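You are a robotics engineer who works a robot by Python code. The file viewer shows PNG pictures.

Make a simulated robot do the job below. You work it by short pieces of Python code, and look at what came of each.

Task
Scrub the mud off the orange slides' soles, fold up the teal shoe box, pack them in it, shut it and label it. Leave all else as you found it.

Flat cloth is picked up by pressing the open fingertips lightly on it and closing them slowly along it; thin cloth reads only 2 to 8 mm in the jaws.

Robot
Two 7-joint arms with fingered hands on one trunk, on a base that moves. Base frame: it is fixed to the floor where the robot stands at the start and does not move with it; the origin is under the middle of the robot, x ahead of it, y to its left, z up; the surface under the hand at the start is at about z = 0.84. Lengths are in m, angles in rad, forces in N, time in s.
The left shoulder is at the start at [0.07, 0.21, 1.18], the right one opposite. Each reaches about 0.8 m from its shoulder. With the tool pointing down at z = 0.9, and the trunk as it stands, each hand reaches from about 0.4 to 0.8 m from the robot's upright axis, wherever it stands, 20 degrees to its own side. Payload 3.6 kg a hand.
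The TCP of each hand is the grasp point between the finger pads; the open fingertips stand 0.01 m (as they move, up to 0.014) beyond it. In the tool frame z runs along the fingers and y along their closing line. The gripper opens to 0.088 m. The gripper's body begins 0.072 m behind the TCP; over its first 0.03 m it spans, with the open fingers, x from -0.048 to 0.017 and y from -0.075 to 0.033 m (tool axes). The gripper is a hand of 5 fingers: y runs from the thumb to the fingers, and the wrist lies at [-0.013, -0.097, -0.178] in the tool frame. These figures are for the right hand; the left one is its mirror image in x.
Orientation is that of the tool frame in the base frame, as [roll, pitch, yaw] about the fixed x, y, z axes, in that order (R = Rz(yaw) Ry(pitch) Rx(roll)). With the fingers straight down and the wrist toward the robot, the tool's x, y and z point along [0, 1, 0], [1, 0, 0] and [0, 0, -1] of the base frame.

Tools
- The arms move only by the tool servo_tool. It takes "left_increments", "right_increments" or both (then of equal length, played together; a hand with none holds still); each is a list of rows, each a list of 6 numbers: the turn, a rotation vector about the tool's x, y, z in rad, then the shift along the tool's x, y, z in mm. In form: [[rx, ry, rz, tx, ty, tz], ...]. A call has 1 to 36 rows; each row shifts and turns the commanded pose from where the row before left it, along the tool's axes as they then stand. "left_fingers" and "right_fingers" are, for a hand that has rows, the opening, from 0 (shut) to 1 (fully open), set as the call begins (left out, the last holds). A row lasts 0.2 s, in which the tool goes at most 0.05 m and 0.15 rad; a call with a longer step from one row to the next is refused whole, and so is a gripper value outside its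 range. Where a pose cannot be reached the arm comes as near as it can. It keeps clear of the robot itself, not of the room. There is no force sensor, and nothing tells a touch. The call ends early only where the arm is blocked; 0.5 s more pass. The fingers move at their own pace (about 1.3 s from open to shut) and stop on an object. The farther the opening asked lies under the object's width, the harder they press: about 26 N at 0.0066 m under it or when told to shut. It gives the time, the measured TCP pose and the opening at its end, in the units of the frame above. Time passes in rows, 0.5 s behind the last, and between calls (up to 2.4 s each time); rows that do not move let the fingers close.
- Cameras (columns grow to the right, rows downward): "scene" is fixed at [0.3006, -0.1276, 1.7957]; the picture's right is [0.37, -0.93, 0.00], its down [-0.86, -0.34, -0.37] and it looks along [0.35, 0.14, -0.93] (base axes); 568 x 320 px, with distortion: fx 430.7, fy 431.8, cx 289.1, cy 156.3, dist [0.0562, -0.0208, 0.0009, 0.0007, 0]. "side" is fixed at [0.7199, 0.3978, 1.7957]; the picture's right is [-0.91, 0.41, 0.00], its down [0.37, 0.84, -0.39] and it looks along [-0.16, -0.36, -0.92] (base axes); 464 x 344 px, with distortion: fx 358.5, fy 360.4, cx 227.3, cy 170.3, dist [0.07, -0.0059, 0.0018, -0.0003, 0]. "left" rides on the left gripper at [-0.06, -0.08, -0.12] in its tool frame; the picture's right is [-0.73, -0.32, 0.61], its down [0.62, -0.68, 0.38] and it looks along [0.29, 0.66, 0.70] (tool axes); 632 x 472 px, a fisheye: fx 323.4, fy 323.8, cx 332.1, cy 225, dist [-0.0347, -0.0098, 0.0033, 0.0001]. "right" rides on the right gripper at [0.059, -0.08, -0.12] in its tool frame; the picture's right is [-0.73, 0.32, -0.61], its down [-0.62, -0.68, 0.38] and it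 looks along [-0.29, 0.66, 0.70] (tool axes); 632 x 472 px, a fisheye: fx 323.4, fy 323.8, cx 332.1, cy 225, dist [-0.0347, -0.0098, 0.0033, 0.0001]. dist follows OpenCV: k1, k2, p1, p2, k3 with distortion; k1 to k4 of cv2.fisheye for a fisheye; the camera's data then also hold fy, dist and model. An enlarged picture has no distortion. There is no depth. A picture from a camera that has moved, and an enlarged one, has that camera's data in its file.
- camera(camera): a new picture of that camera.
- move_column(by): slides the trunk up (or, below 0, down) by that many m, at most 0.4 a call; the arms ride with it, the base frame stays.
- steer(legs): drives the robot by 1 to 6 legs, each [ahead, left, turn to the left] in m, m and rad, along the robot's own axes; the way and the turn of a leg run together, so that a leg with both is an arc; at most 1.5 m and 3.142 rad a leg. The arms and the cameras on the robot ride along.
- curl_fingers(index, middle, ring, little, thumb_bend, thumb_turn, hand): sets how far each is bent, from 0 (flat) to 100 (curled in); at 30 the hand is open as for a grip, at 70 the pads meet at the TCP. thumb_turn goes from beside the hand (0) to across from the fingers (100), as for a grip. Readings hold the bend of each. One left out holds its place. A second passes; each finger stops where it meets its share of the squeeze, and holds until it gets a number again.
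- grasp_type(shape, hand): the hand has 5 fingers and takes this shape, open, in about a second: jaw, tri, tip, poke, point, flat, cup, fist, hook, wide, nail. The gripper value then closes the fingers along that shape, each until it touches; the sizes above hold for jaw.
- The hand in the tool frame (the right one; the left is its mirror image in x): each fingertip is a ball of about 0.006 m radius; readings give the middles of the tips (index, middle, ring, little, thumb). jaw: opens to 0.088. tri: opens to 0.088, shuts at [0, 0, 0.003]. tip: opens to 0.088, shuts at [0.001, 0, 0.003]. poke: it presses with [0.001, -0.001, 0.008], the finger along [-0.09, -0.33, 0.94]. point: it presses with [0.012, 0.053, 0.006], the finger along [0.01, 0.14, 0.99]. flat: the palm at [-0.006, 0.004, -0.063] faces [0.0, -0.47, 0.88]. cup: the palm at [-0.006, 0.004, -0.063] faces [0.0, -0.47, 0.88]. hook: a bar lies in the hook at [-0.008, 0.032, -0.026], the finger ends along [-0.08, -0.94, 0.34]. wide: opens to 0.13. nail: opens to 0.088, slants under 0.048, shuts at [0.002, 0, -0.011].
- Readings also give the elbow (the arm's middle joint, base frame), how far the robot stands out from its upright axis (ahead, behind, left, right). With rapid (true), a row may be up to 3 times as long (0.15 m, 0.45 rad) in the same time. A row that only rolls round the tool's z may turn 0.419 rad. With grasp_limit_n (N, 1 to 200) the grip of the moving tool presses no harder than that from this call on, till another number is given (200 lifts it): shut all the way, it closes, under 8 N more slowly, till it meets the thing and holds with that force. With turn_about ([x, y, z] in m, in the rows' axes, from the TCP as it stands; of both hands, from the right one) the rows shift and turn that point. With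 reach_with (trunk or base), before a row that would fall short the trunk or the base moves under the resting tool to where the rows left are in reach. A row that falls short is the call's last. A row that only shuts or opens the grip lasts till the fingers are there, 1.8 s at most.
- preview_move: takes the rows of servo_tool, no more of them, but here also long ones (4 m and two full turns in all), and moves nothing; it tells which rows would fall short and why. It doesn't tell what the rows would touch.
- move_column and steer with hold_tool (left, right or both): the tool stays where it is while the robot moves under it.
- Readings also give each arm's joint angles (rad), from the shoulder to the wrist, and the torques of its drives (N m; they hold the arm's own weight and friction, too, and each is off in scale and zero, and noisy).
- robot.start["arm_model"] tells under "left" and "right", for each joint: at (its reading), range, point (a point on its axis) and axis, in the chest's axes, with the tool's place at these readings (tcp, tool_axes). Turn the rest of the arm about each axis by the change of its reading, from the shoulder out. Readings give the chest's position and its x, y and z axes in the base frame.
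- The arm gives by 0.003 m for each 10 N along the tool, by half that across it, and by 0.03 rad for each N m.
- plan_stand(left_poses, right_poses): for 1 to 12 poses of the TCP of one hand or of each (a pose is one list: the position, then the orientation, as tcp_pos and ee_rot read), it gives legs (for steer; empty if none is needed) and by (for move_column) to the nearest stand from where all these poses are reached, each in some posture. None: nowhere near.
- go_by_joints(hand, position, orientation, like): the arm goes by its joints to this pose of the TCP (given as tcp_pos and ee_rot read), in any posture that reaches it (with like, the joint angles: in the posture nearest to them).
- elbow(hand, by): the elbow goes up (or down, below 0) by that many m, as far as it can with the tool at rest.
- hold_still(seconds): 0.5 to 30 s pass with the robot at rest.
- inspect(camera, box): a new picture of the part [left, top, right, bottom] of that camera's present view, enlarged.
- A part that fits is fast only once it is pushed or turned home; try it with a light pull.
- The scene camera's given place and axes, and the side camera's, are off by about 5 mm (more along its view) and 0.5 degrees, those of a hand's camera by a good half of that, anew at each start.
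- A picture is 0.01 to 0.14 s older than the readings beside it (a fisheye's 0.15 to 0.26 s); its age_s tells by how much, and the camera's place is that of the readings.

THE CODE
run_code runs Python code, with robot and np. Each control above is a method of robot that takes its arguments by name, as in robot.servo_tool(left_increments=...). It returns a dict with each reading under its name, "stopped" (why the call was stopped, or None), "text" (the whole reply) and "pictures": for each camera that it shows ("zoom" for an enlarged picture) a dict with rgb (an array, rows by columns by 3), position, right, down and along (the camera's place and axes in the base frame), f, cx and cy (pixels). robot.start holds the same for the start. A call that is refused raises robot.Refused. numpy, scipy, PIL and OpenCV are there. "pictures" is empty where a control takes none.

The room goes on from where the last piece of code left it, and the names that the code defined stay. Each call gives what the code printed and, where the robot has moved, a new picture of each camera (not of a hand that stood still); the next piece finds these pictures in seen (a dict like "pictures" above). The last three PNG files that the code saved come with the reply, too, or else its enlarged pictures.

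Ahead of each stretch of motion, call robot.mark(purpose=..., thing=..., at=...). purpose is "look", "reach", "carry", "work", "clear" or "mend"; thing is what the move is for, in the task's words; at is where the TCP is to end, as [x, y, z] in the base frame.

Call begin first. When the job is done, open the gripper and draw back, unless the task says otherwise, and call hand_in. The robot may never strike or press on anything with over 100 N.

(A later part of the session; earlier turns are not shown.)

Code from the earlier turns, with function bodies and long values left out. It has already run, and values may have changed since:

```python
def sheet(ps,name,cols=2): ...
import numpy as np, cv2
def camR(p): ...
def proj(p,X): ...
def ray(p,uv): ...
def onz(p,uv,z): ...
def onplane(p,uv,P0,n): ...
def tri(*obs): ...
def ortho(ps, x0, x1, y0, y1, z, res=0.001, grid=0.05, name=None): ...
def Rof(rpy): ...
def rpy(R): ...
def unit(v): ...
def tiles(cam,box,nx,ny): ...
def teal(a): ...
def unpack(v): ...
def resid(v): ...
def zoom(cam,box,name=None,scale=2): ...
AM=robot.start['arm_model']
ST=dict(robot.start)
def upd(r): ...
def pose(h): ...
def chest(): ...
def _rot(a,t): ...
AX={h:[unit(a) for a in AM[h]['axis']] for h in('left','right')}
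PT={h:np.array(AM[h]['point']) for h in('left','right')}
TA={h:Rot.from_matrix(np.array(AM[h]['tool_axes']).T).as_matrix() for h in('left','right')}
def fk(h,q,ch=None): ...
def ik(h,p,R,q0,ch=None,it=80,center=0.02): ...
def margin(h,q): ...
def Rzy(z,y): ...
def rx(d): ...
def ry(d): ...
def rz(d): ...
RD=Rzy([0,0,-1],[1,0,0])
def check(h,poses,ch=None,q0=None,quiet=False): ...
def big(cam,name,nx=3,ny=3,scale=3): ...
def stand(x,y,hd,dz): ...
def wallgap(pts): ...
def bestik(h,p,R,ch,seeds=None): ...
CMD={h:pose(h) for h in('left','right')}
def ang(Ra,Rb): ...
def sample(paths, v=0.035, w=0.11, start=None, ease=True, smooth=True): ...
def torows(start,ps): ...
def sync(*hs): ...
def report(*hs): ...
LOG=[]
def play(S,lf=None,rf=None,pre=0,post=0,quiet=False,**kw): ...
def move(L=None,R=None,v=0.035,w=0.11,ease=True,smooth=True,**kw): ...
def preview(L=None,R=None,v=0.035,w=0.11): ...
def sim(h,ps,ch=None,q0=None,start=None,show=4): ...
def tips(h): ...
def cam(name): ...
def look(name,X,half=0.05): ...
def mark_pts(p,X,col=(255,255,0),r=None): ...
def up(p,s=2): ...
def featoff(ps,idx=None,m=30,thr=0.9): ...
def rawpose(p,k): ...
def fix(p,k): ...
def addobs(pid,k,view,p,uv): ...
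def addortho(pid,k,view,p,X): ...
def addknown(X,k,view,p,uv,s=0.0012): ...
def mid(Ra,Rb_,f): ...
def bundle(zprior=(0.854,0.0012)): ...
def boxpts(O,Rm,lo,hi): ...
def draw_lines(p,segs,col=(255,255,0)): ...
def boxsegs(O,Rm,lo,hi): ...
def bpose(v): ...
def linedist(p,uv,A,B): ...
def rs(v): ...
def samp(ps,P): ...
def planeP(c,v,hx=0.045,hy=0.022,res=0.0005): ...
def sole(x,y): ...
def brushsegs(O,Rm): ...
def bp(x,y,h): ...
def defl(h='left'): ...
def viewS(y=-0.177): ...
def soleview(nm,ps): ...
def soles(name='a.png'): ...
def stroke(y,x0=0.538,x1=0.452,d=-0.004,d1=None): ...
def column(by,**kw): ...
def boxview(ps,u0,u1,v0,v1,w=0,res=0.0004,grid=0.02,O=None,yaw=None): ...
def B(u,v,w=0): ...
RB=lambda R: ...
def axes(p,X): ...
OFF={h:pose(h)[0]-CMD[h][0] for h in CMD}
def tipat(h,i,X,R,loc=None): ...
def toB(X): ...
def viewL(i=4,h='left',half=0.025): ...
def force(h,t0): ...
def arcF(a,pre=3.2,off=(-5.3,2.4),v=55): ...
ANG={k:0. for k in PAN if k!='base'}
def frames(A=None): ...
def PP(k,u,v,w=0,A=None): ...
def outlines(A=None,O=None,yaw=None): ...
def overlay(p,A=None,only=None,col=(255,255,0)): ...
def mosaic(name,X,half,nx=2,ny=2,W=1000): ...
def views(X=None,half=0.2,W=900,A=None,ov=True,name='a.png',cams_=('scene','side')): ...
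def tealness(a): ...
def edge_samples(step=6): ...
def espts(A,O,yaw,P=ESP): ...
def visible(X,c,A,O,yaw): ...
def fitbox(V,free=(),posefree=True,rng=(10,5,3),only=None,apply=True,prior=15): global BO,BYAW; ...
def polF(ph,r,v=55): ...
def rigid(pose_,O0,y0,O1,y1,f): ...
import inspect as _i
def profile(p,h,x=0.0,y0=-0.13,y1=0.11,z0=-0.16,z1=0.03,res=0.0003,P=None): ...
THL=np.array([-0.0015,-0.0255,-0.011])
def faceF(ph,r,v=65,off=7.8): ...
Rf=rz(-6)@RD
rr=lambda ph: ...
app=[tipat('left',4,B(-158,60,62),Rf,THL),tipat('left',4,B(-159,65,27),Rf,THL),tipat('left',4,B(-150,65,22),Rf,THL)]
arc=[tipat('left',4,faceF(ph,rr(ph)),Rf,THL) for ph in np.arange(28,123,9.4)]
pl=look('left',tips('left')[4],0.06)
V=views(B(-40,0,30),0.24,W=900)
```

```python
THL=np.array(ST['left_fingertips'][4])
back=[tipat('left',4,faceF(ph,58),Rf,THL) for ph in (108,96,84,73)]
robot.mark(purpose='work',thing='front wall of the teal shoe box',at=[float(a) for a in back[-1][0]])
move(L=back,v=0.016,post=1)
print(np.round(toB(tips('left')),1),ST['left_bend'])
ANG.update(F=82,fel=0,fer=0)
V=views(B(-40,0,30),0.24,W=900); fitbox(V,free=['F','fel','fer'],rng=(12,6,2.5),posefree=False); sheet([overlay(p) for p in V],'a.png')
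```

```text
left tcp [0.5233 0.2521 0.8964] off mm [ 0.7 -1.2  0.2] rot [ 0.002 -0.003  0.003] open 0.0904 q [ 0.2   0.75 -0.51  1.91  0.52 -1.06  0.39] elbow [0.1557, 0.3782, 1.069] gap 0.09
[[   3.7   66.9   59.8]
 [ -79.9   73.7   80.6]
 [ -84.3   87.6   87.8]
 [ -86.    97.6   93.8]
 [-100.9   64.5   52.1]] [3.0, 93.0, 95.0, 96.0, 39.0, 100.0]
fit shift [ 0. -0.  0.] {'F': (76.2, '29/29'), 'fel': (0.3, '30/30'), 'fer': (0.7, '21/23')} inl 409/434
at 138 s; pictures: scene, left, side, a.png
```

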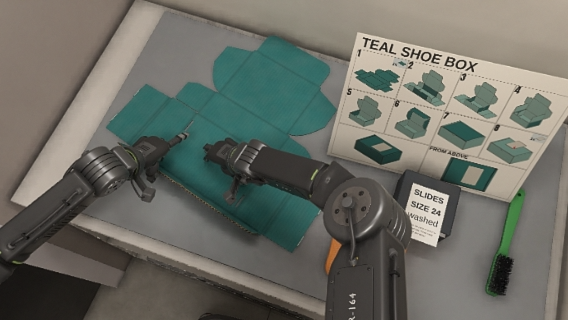

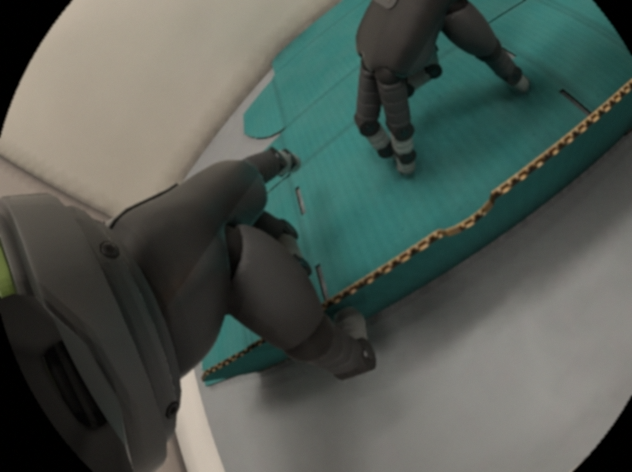

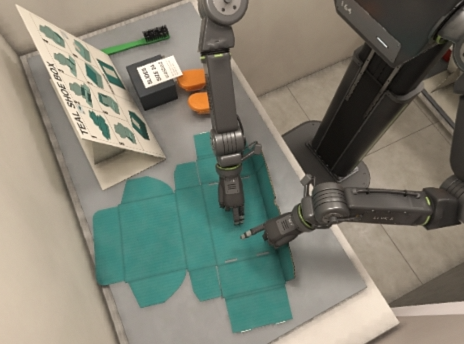

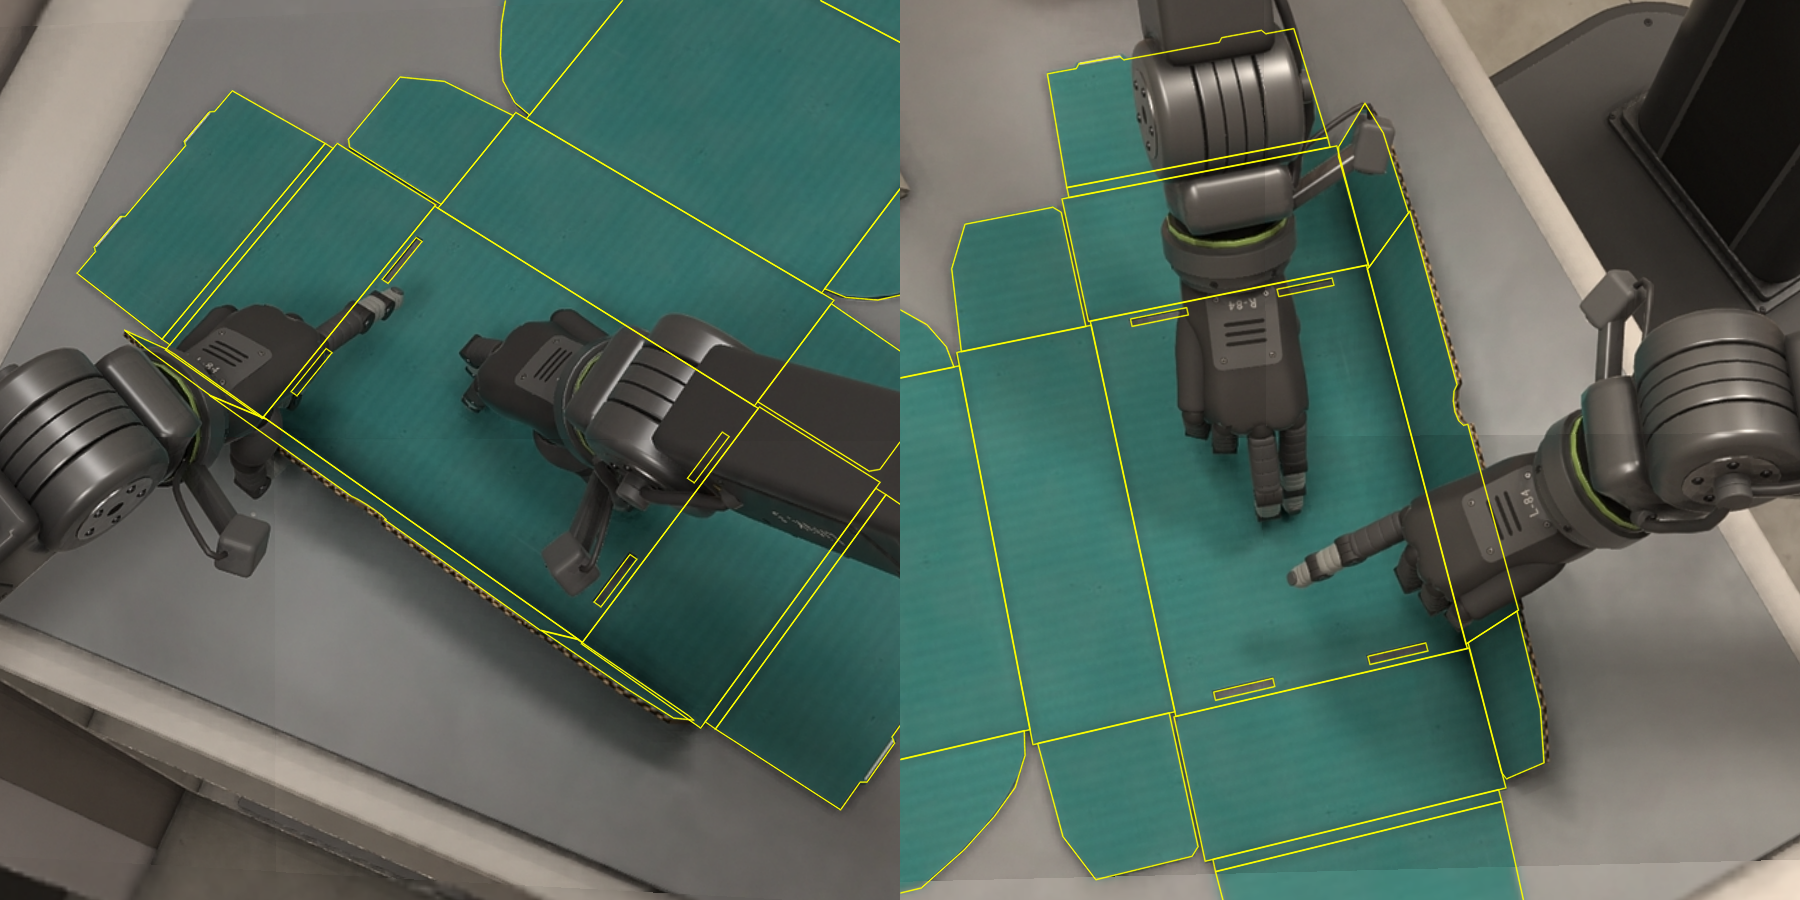

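```python
X=tips('left')[4]
ps=[look('left',X,0.025),look('right',X,0.04),look('scene',X,0.05)]
sheet([up(mark_pts(p,X,r=0.006),1.2) for p in ps],'a.png',cols=3)
for l in LOG[-3:]: print(l['left_bend'],l['left_fingertips'][4],l['left_opening'],l['clock'])
for i in range(3):
    r=robot.camera(camera='left'); print({k:r[k] for k in r if k in('left_fingertips','left_bend','left_opening')})
```

```text
[3.0, 93.0, 95.0, 96.0, 40.0, 100.0] [-0.0015, -0.0255, -0.011] 0.0896 133.1
[3.0, 93.0, 95.0, 96.0, 38.0, 100.0] [-0.0006, -0.0279, -0.0115] 0.0919 136.6
[3.0, 93.0, 95.0, 96.0, 39.0, 100.0] [0.0002, -0.0255, -0.0106] 0.0904 138.2
{}
{}
{}
at 138 s; pictures: none, as the robot has not moved
```

View /workdir/runs/start0/a.png

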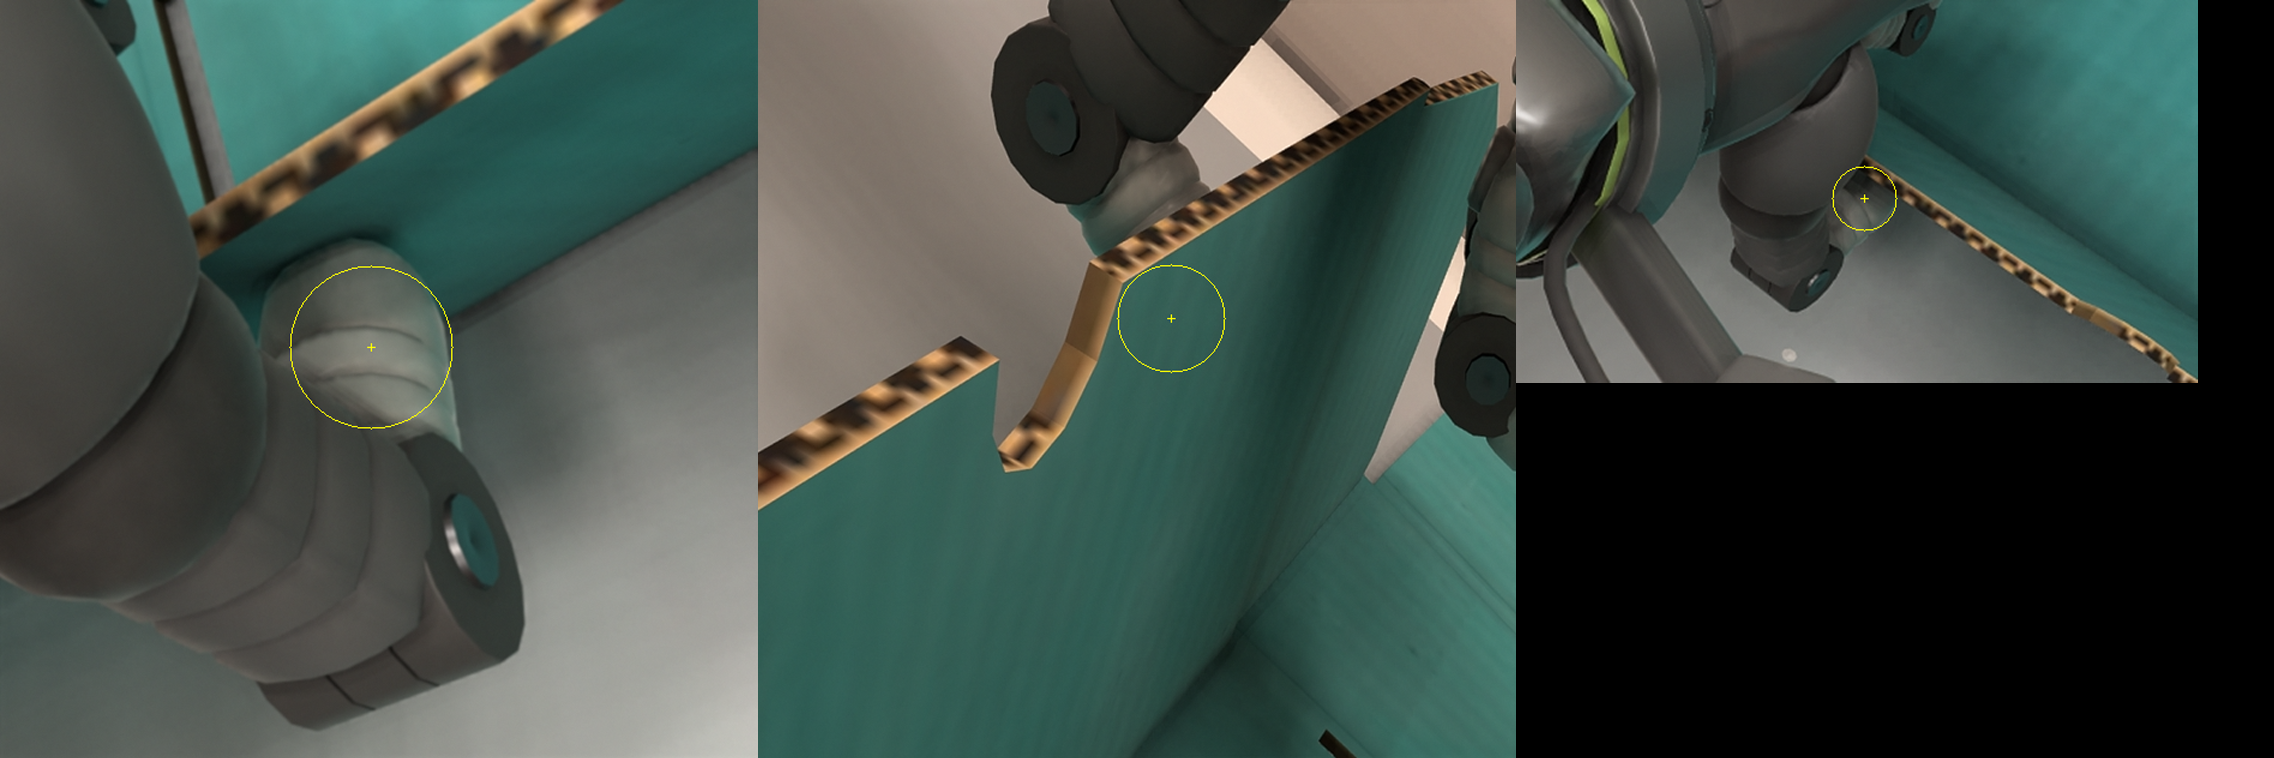

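```python
THL=np.array([-0.0005,-0.0255,-0.011])
back=[tipat('left',4,faceF(ph,60,off=8.5),Rf,THL) for ph in (66,57)]
robot.mark(purpose='work',thing='front wall of the teal shoe box',at=[float(a) for a in back[-1][0]])
move(L=back,v=0.012,post=1)
print(np.round(toB(tips('left')),1),ST['left_bend'])
ANG.update(F=68,fel=0,fer=0)
V=views(B(-40,0,30),0.24,W=900); fitbox(V,free=['F'],rng=(12,6,2.5),posefree=False); sheet([overlay(p) for p in V],'a.png')
```

```text
left tcp [0.5065 0.2563 0.8883] off mm [ 1.3 -0.3 -0.9] rot [ 0.002 -0.003  0.003] open 0.0898 q [ 0.14  0.79 -0.49  1.95  0.5  -1.03  0.41] elbow [0.1398, 0.3859, 1.0706] gap 0.08
[[ -13.6   67.6   51.7]
 [ -97.2   74.3   72.5]
 [-101.6   88.2   79.7]
 [-103.3   98.3   85.7]
 [-118.    63.6   43.9]] [3.0, 93.0, 95.0, 96.0, 40.0, 100.0]
fit shift [0. 0. 0.] {'F': (59.8, '57/57')} inl 449/473
at 139 s; pictures: scene, left, side, a.png
```

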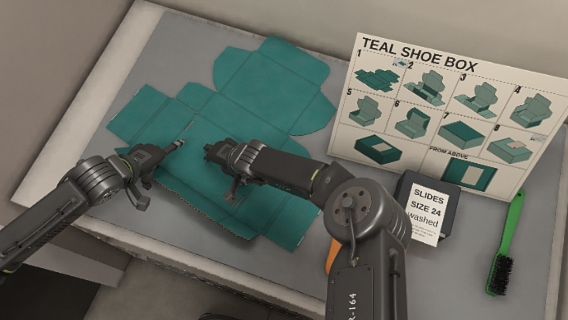

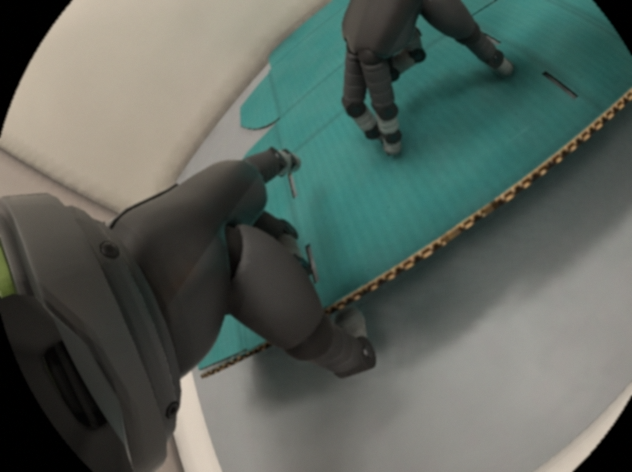

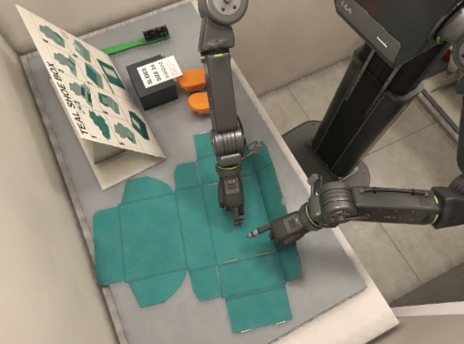

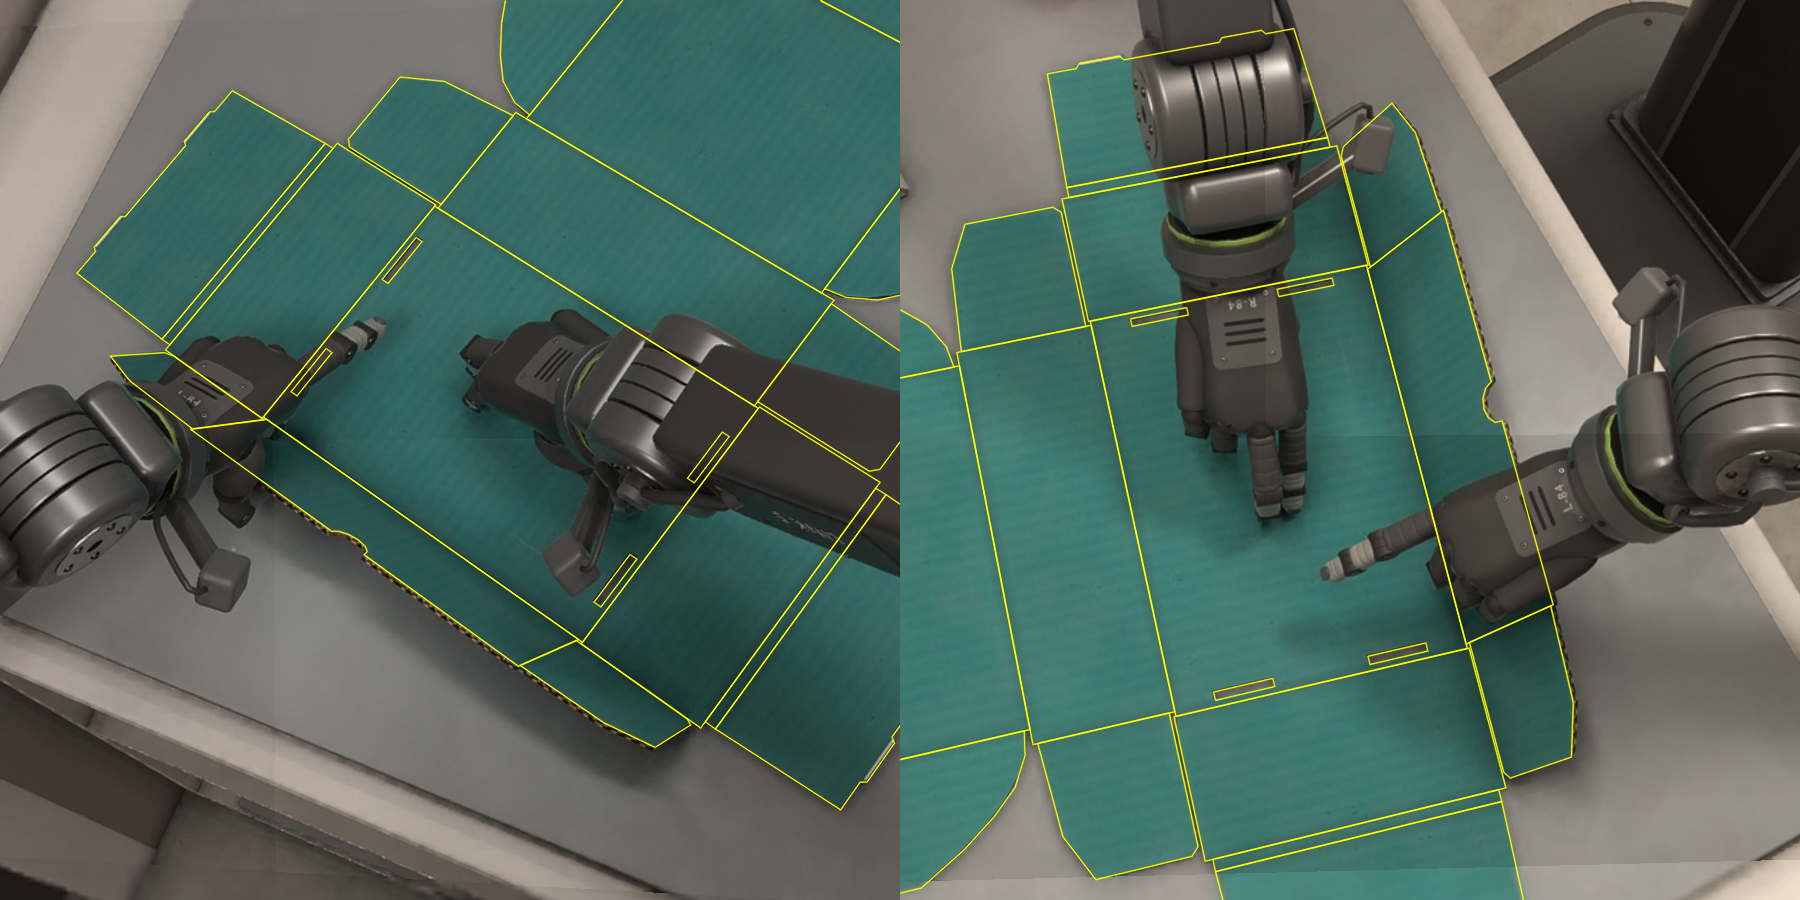

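```python
for l in LOG[-4:]:
    q=np.array(l['left_joint angles']); P,R,pts,axs=fk('left',q); T=P+R@THL; J=np.cross(axs,T-pts)
    print(l['clock'],np.round(l['left_joint torques'],2),np.round(q,2)); 
    print('   J for outward normal 119',np.round(J@RB(np.eye(3))@np.array([-0.871,0,0.491]),3))
print(AM['left']['range'],AM['right']['range'])
print(robot.start['text'][-1500:])
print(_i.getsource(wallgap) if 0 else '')
print([n for n in dir(robot) if not n.startswith('_')])
```

```text
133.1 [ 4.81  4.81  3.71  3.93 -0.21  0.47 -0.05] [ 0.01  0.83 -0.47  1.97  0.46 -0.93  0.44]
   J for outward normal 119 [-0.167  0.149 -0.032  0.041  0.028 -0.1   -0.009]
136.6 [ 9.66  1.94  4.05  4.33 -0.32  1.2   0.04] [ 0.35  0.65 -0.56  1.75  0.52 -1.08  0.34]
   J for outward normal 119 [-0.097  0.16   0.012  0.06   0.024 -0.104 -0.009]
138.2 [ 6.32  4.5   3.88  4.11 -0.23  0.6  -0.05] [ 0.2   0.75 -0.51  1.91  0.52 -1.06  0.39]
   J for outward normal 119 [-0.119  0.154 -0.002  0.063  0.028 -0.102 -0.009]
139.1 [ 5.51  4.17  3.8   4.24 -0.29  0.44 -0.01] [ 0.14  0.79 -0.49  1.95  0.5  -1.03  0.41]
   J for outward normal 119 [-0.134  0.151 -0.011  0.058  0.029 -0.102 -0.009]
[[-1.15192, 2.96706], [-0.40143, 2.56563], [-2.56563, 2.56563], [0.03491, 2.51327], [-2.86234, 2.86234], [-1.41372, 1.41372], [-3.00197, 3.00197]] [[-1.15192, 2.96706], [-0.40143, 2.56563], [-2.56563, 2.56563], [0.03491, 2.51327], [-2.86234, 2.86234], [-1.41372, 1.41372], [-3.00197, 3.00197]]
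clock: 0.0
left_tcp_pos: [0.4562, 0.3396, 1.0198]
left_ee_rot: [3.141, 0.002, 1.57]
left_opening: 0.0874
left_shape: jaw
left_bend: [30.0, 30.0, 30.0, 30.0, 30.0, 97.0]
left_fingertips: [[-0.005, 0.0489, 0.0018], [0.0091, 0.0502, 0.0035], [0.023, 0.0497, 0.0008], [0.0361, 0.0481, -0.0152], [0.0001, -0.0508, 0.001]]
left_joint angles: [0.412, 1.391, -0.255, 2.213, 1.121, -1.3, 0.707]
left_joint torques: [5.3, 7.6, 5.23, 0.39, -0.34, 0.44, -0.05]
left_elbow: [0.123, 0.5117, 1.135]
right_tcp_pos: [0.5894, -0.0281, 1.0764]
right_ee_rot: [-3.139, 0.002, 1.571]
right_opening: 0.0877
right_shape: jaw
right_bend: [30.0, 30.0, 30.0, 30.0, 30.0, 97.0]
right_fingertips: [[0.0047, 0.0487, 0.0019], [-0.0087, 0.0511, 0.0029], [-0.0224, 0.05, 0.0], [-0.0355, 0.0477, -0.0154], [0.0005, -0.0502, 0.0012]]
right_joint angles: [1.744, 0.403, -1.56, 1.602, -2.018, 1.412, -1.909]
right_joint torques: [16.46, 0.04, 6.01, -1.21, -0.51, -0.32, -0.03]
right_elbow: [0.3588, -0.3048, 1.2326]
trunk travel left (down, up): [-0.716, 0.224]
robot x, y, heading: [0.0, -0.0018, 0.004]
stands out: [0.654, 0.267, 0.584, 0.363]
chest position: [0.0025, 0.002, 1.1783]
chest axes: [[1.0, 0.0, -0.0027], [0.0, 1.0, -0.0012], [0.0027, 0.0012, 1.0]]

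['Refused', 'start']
at 139 s; pictures: none, as the robot has not moved
```

```python
arc=[tipat('left',4,faceF(ph,61,off=7.5),Rf,THL) for ph in np.linspace(68,128,7)]
robot.mark(purpose='work',thing='front wall of the teal shoe box',at=[float(a) for a in arc[-1][0]])
move(L=arc,v=0.016,post=0)
def st(h='left'): print(ST['clock'],ST[h+'_joint torques'],ST[h+'_fingertips'][4],ST[h+'_bend'],ST[h+'_tcp_pos'])
st()
upd(robot.hold_still(seconds=2.0)); st()
ANG.update(F=127)
V=views(B(-40,0,30),0.24,W=900); fitbox(V,free=['F'],rng=(6,4,2.5)); sheet([overlay(p) for p in V],'a.png')
```

```text
left tcp [0.574  0.2421 0.8955] off mm [-1.1  0.2 -0.7] rot [ 0.002 -0.001  0.003] open 0.0916 q [ 0.36  0.63 -0.56  1.72  0.52 -1.08  0.33] elbow [0.2032, 0.3579, 1.0594] gap 0.11
140.9 [9.31, 2.25, 4.23, 3.97, -0.42, 1.09, 0.0] [-0.0006, -0.0265, -0.0098] [3.0, 93.0, 95.0, 96.0, 38.0, 99.0] [0.574, 0.2421, 0.8955]
143.0 [9.09, 2.55, 4.07, 4.17, -0.33, 1.0, 0.0] [0.0, -0.0277, -0.0106] [3.0, 93.0, 95.0, 96.0, 38.0, 99.0] [0.5744, 0.242, 0.8954]
fit shift [ 1.81  0.9  -0.6 ] {'F': (125.5, '54/54')} inl 414/477
at 143 s; pictures: scene, left, side, a.png
```

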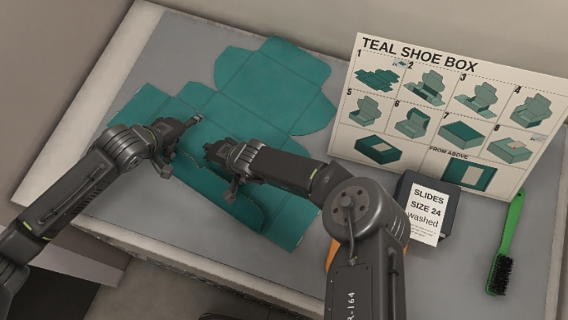

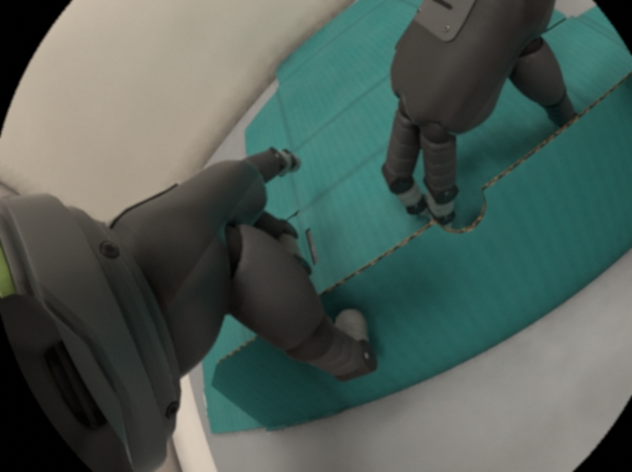

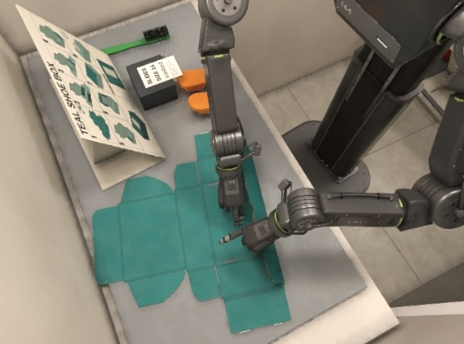

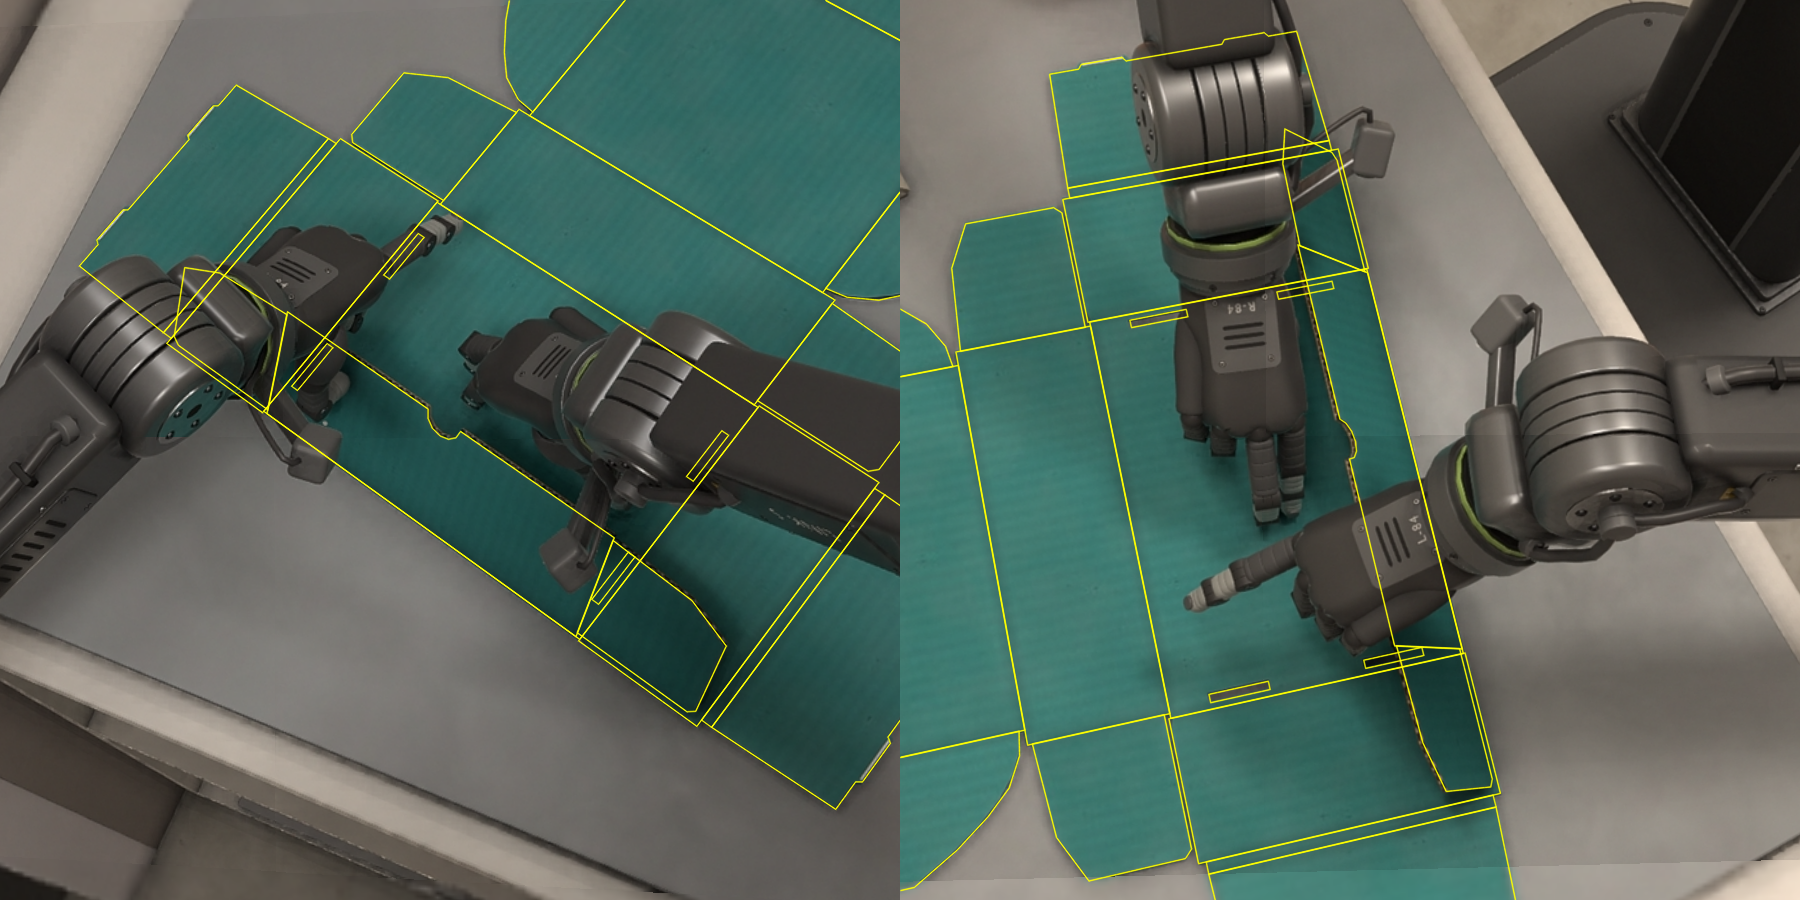

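```python
for h in('left','right'):
    print(h,'j7 axis in tool',np.round(TA[h].T@AX[h][6],3),'pts',[np.round(TA[h].T@(PT[h][i]-np.array(AM[h]['tcp'])),3) for i in(3,4,5,6)])
# where the right hand goes next: right front ear, blank moved to (0.56,0.19), yaw 3
BO2=np.array([0.565,0.185,0.8548]); YW2=3.
def B2(u,v,w=0): return BO2+rz(YW2)@np.array([u,v,w])/1000.
pR,RR=CMD['right']
for yaw,tilt in((3,0),(15,0),(15,15),(30,15),(45,15)):
    Rr=rz(yaw)@rx(tilt)@RD
    P=[(pR+[0.01,0,0.09],RR),(B2(-92,-165,110)-Rr@[0.005,0.04,0.002],Rr),(B2(-92,-165,35)-Rr@[0.005,0.04,0.002],Rr),(B2(-25,-110,35)-Rr@[0.005,0.04,0.002],Rr),(B2(-76,-58,35),rz(3)@rx(tilt)@RD)]
    print(yaw,tilt); sim('right',P,show=0); preview(R=P)
```

```text
left j7 axis in tool [-0.    -0.602 -0.799] pts [array([ 0.173, -0.333, -0.113]), array([ 0.136, -0.245, -0.133]), array([ 0.013, -0.097, -0.178]), array([ 0.013, -0.064, -0.134])]
right j7 axis in tool [-0.     0.602  0.799] pts [array([-0.273, -0.227, -0.152]), array([-0.197, -0.167, -0.164]), array([-0.013, -0.097, -0.178]), array([-0.013, -0.064, -0.134])]
3 0
right worst err 0.001 0.02 margin 0.00 gap 0.15
22 rows; every row is in reach
15 0
right worst err 0.001 0.02 margin 0.00 gap 0.15
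20 rows; every row is in reach
15 15
right worst err 0.013 0.10 margin 0.00 gap 0.15
20 rows; right hand would fall short: row 14, 15 (row 14: joint 5 at its end (1 is at the shoulder); short by 0.016 m and 0.0 rad; another posture of the arm reaches the last pose; with reach_with the robot looks for a place from which the rows are in reach)
30 15
right worst err 0.001 0.02 margin 0.00 gap 0.14
20 rows; every row is in reach
45 15
right worst err 0.002 0.02 margin 0.00 gap 0.15
22 rows; every row is in reach
at 143 s; pictures: scene, side
```

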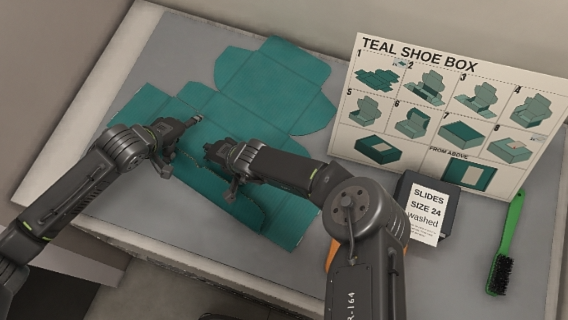

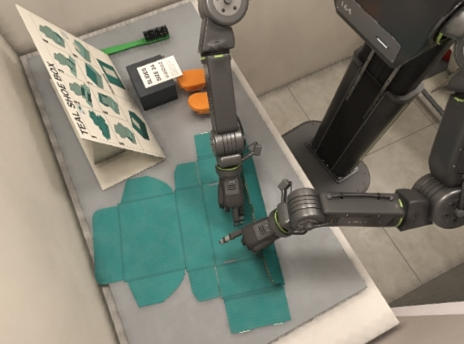

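```python
THL=np.array([-0.0003,-0.0272,-0.0105])
phs=np.linspace(131,166,8); rs=np.linspace(60,55,8)
Lp=[tipat('left',4,faceF(ph,r,off=8.2),Rf,THL) for ph,r in zip(phs,rs)]
pR,RR=CMD['right']; dU=RB(np.eye(3))[:,0]
lift=[(0,0),(0,0),(0,0.002),(0.004,0.012),(0.012,0.032),(0.018,0.055),(0.02,0.075),(0.02,0.088)]
Rp=[(pR+dU*a+[0,-0.25*b,b],RR) for a,b in lift]
robot.mark(purpose='work',thing='front wall of the teal shoe box',at=[float(a) for a in Lp[-1][0]])
play({'left':Lp,'right':Rp},post=1)
print(np.round(toB(tips('left')),1)); st()
ANG.update(F=165)
V=views(B(-20,0,30),0.24,W=900); fitbox(V,free=['F'],rng=(6,4,2.5)); sheet([overlay(p) for p in V],'a.png')
```

```text
left tcp [0.5935 0.2409 0.8844] off mm [-5.1  2.4 19.1] rot [0.003 0.002 0.001] open 0.0922 q [ 0.42  0.58 -0.58  1.62  0.52 -1.04  0.29] elbow [0.2155, 0.3463, 1.055] gap 0.12
right tcp [0.5812 0.1261 0.885 ] off mm [ -9.2  15.5 -61.8] rot [ 0.002 -0.006 -0.014] open 0.0822 q [ 1.45  0.06 -2.21  1.22 -1.57  0.28 -3.  ] elbow [0.4777, -0.1871, 1.2354] gap 0.15
[[ 72.4  69.8  47.4]
 [-11.   75.8  68.6]
 [-15.5  89.7  75.9]
 [-17.3  99.7  81.9]
 [-34.9  64.8  41.2]]
145.5 [6.39, 1.24, 2.19, 1.58, -0.54, 1.17, 0.0] [-0.0012, -0.0284, -0.0115] [3.0, 93.0, 95.0, 96.0, 38.0, 99.0] [0.5935, 0.2409, 0.8844]
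fit shift [ 0.74 -0.23 -0.13] {'F': (146.3, '45/51')} inl 356/400
at 146 s; pictures: scene, right, left, side, a.png
```

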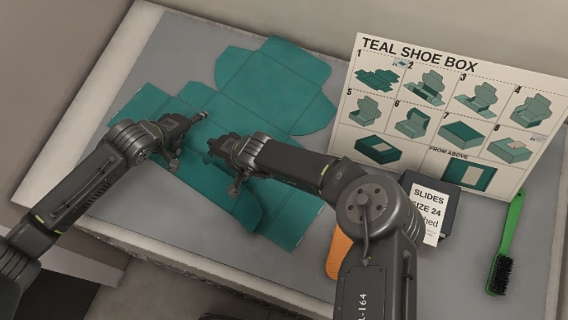

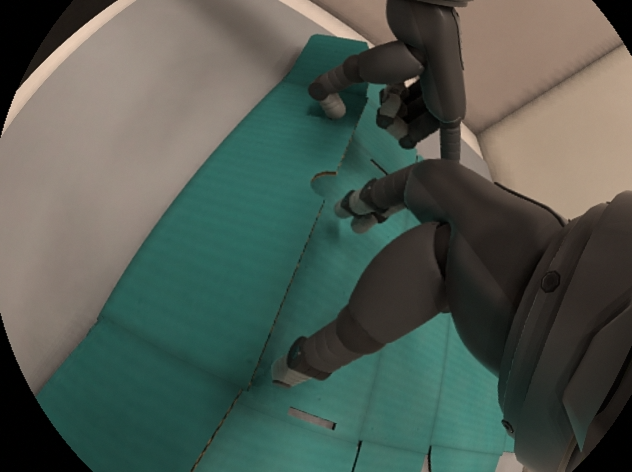

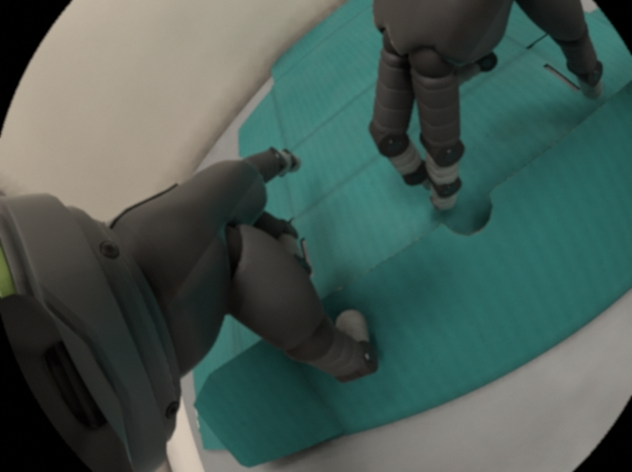

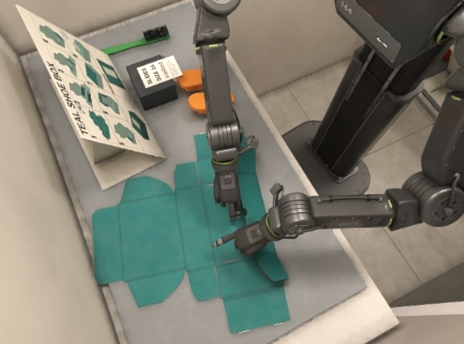

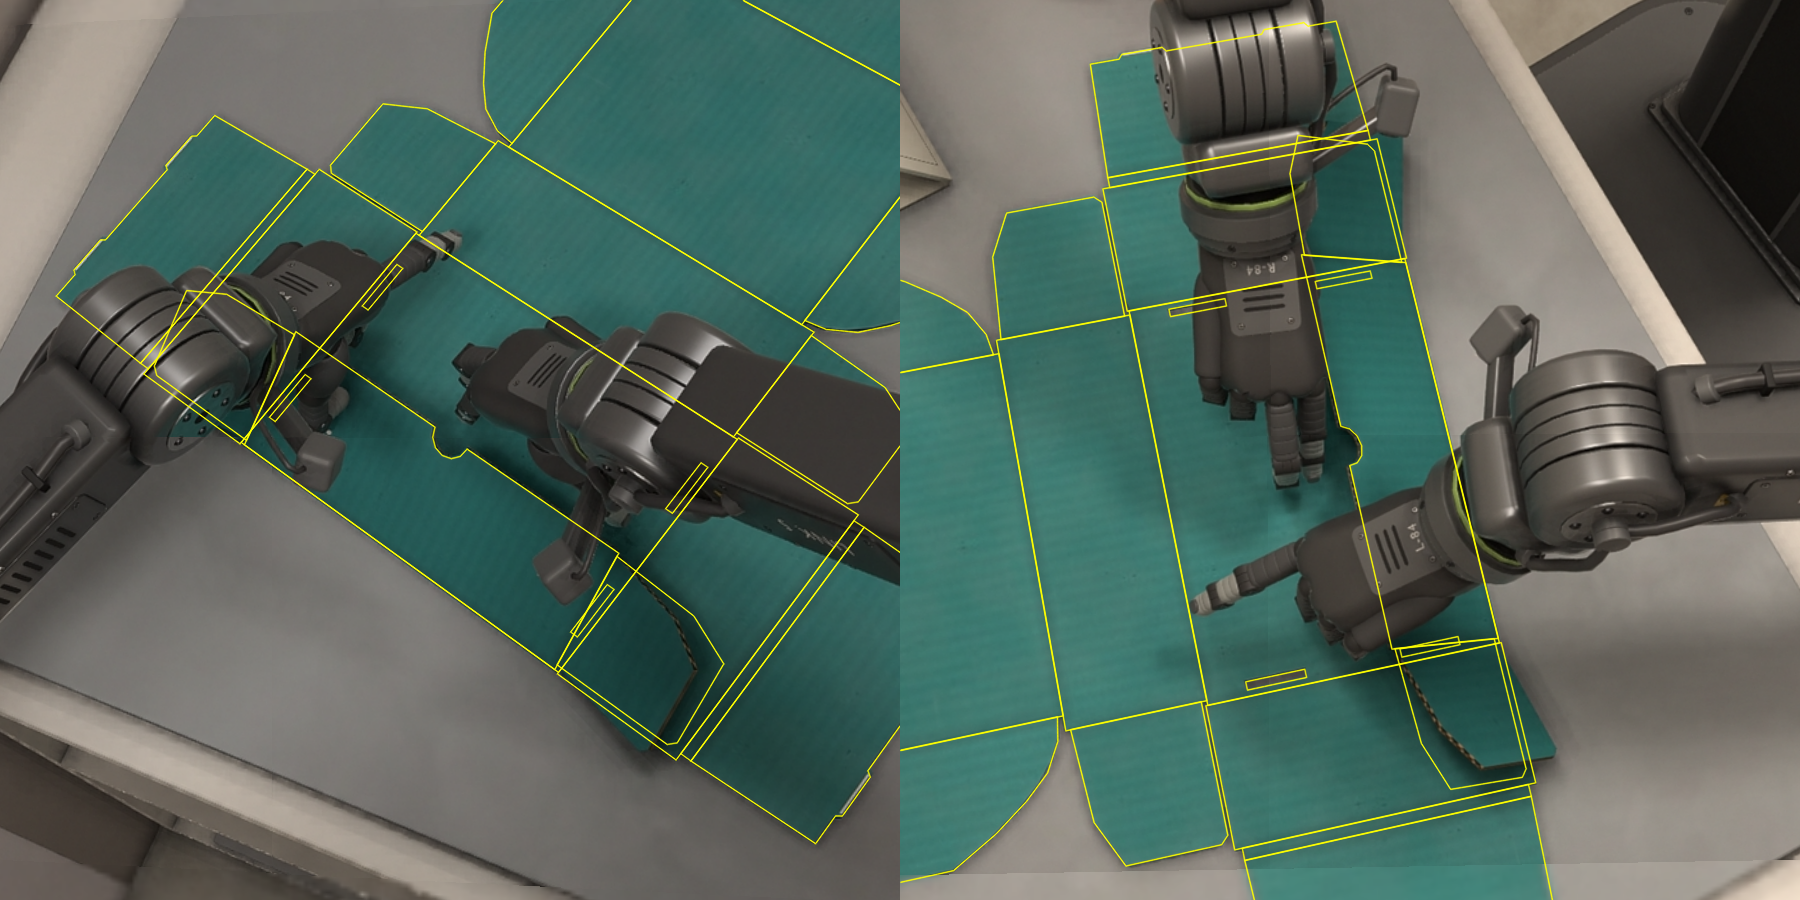

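```python
print({k:v for k,v in LOG[-1].items() if k in('stopped',)}); print(LOG[-1]['text'][:900])
ANG.update(fel=-15,fer=-15)
fitbox(V,free=['F','fel','fer'],rng=(10,5,2.5))
ps=[look('side',B(-70,150,10),0.07),look('scene',B(-70,-150,10),0.07),look('left',B(-70,150,10),0.06),look('right',B(-70,-130,10),0.06)]
sheet([up(p,1.3) for p in ps],'a.png',cols=2)
print(ST['chest position'])
```

```text
{'stopped': None}
clock: 145.5
left_tcp_pos: [0.5935, 0.2409, 0.8844]
left_ee_rot: [-3.139, -0.003, 1.467]
left_opening: 0.0922
left_shape: fingers
left_bend: [3.0, 93.0, 95.0, 96.0, 38.0, 99.0]
left_fingertips: [[-0.0085, 0.0788, -0.018], [0.0071, -0.0035, -0.039], [0.0214, -0.0064, -0.0462], [0.0316, -0.007, -0.0522], [-0.0012, -0.0284, -0.0115]]
left_joint angles: [0.415, 0.579, -0.583, 1.616, 0.522, -1.045, 0.291]
left_joint torques: [6.39, 1.24, 2.19, 1.58, -0.54, 1.17, 0.0]
left_elbow: [0.2155, 0.3463, 1.055]
right_tcp_pos: [0.5812, 0.1261, 0.885]
right_ee_rot: [3.138, 0.005, 2.848]
right_opening: 0.0822
right_shape: tri
right_bend: [30.0, 31.0, 95.0, 96.0, 34.0, 97.0]
right_fingertips: [[0.0074, 0.049, 0.0018], [-0.0063, 0.0493, 0.0033], [-0.0211, -0.0058, -0.0454], [-0.0307, -0.0067, -0.0521], [0.0014, -0.0503, 0.0013]]
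right_joint angles: [1.45, 0.059, -2.21, 1.223, -1.566, 0.278, -3.004]
right_j
fit shift [0.03 0.01 0.  ] {'F': (146.2, '45/51'), 'fel': (-22.0, '32/35'), 'fer': (-21.9, '43/51')} inl 422/457
[0.0776, -0.0449, 1.2898]
at 146 s; pictures: a.png
```

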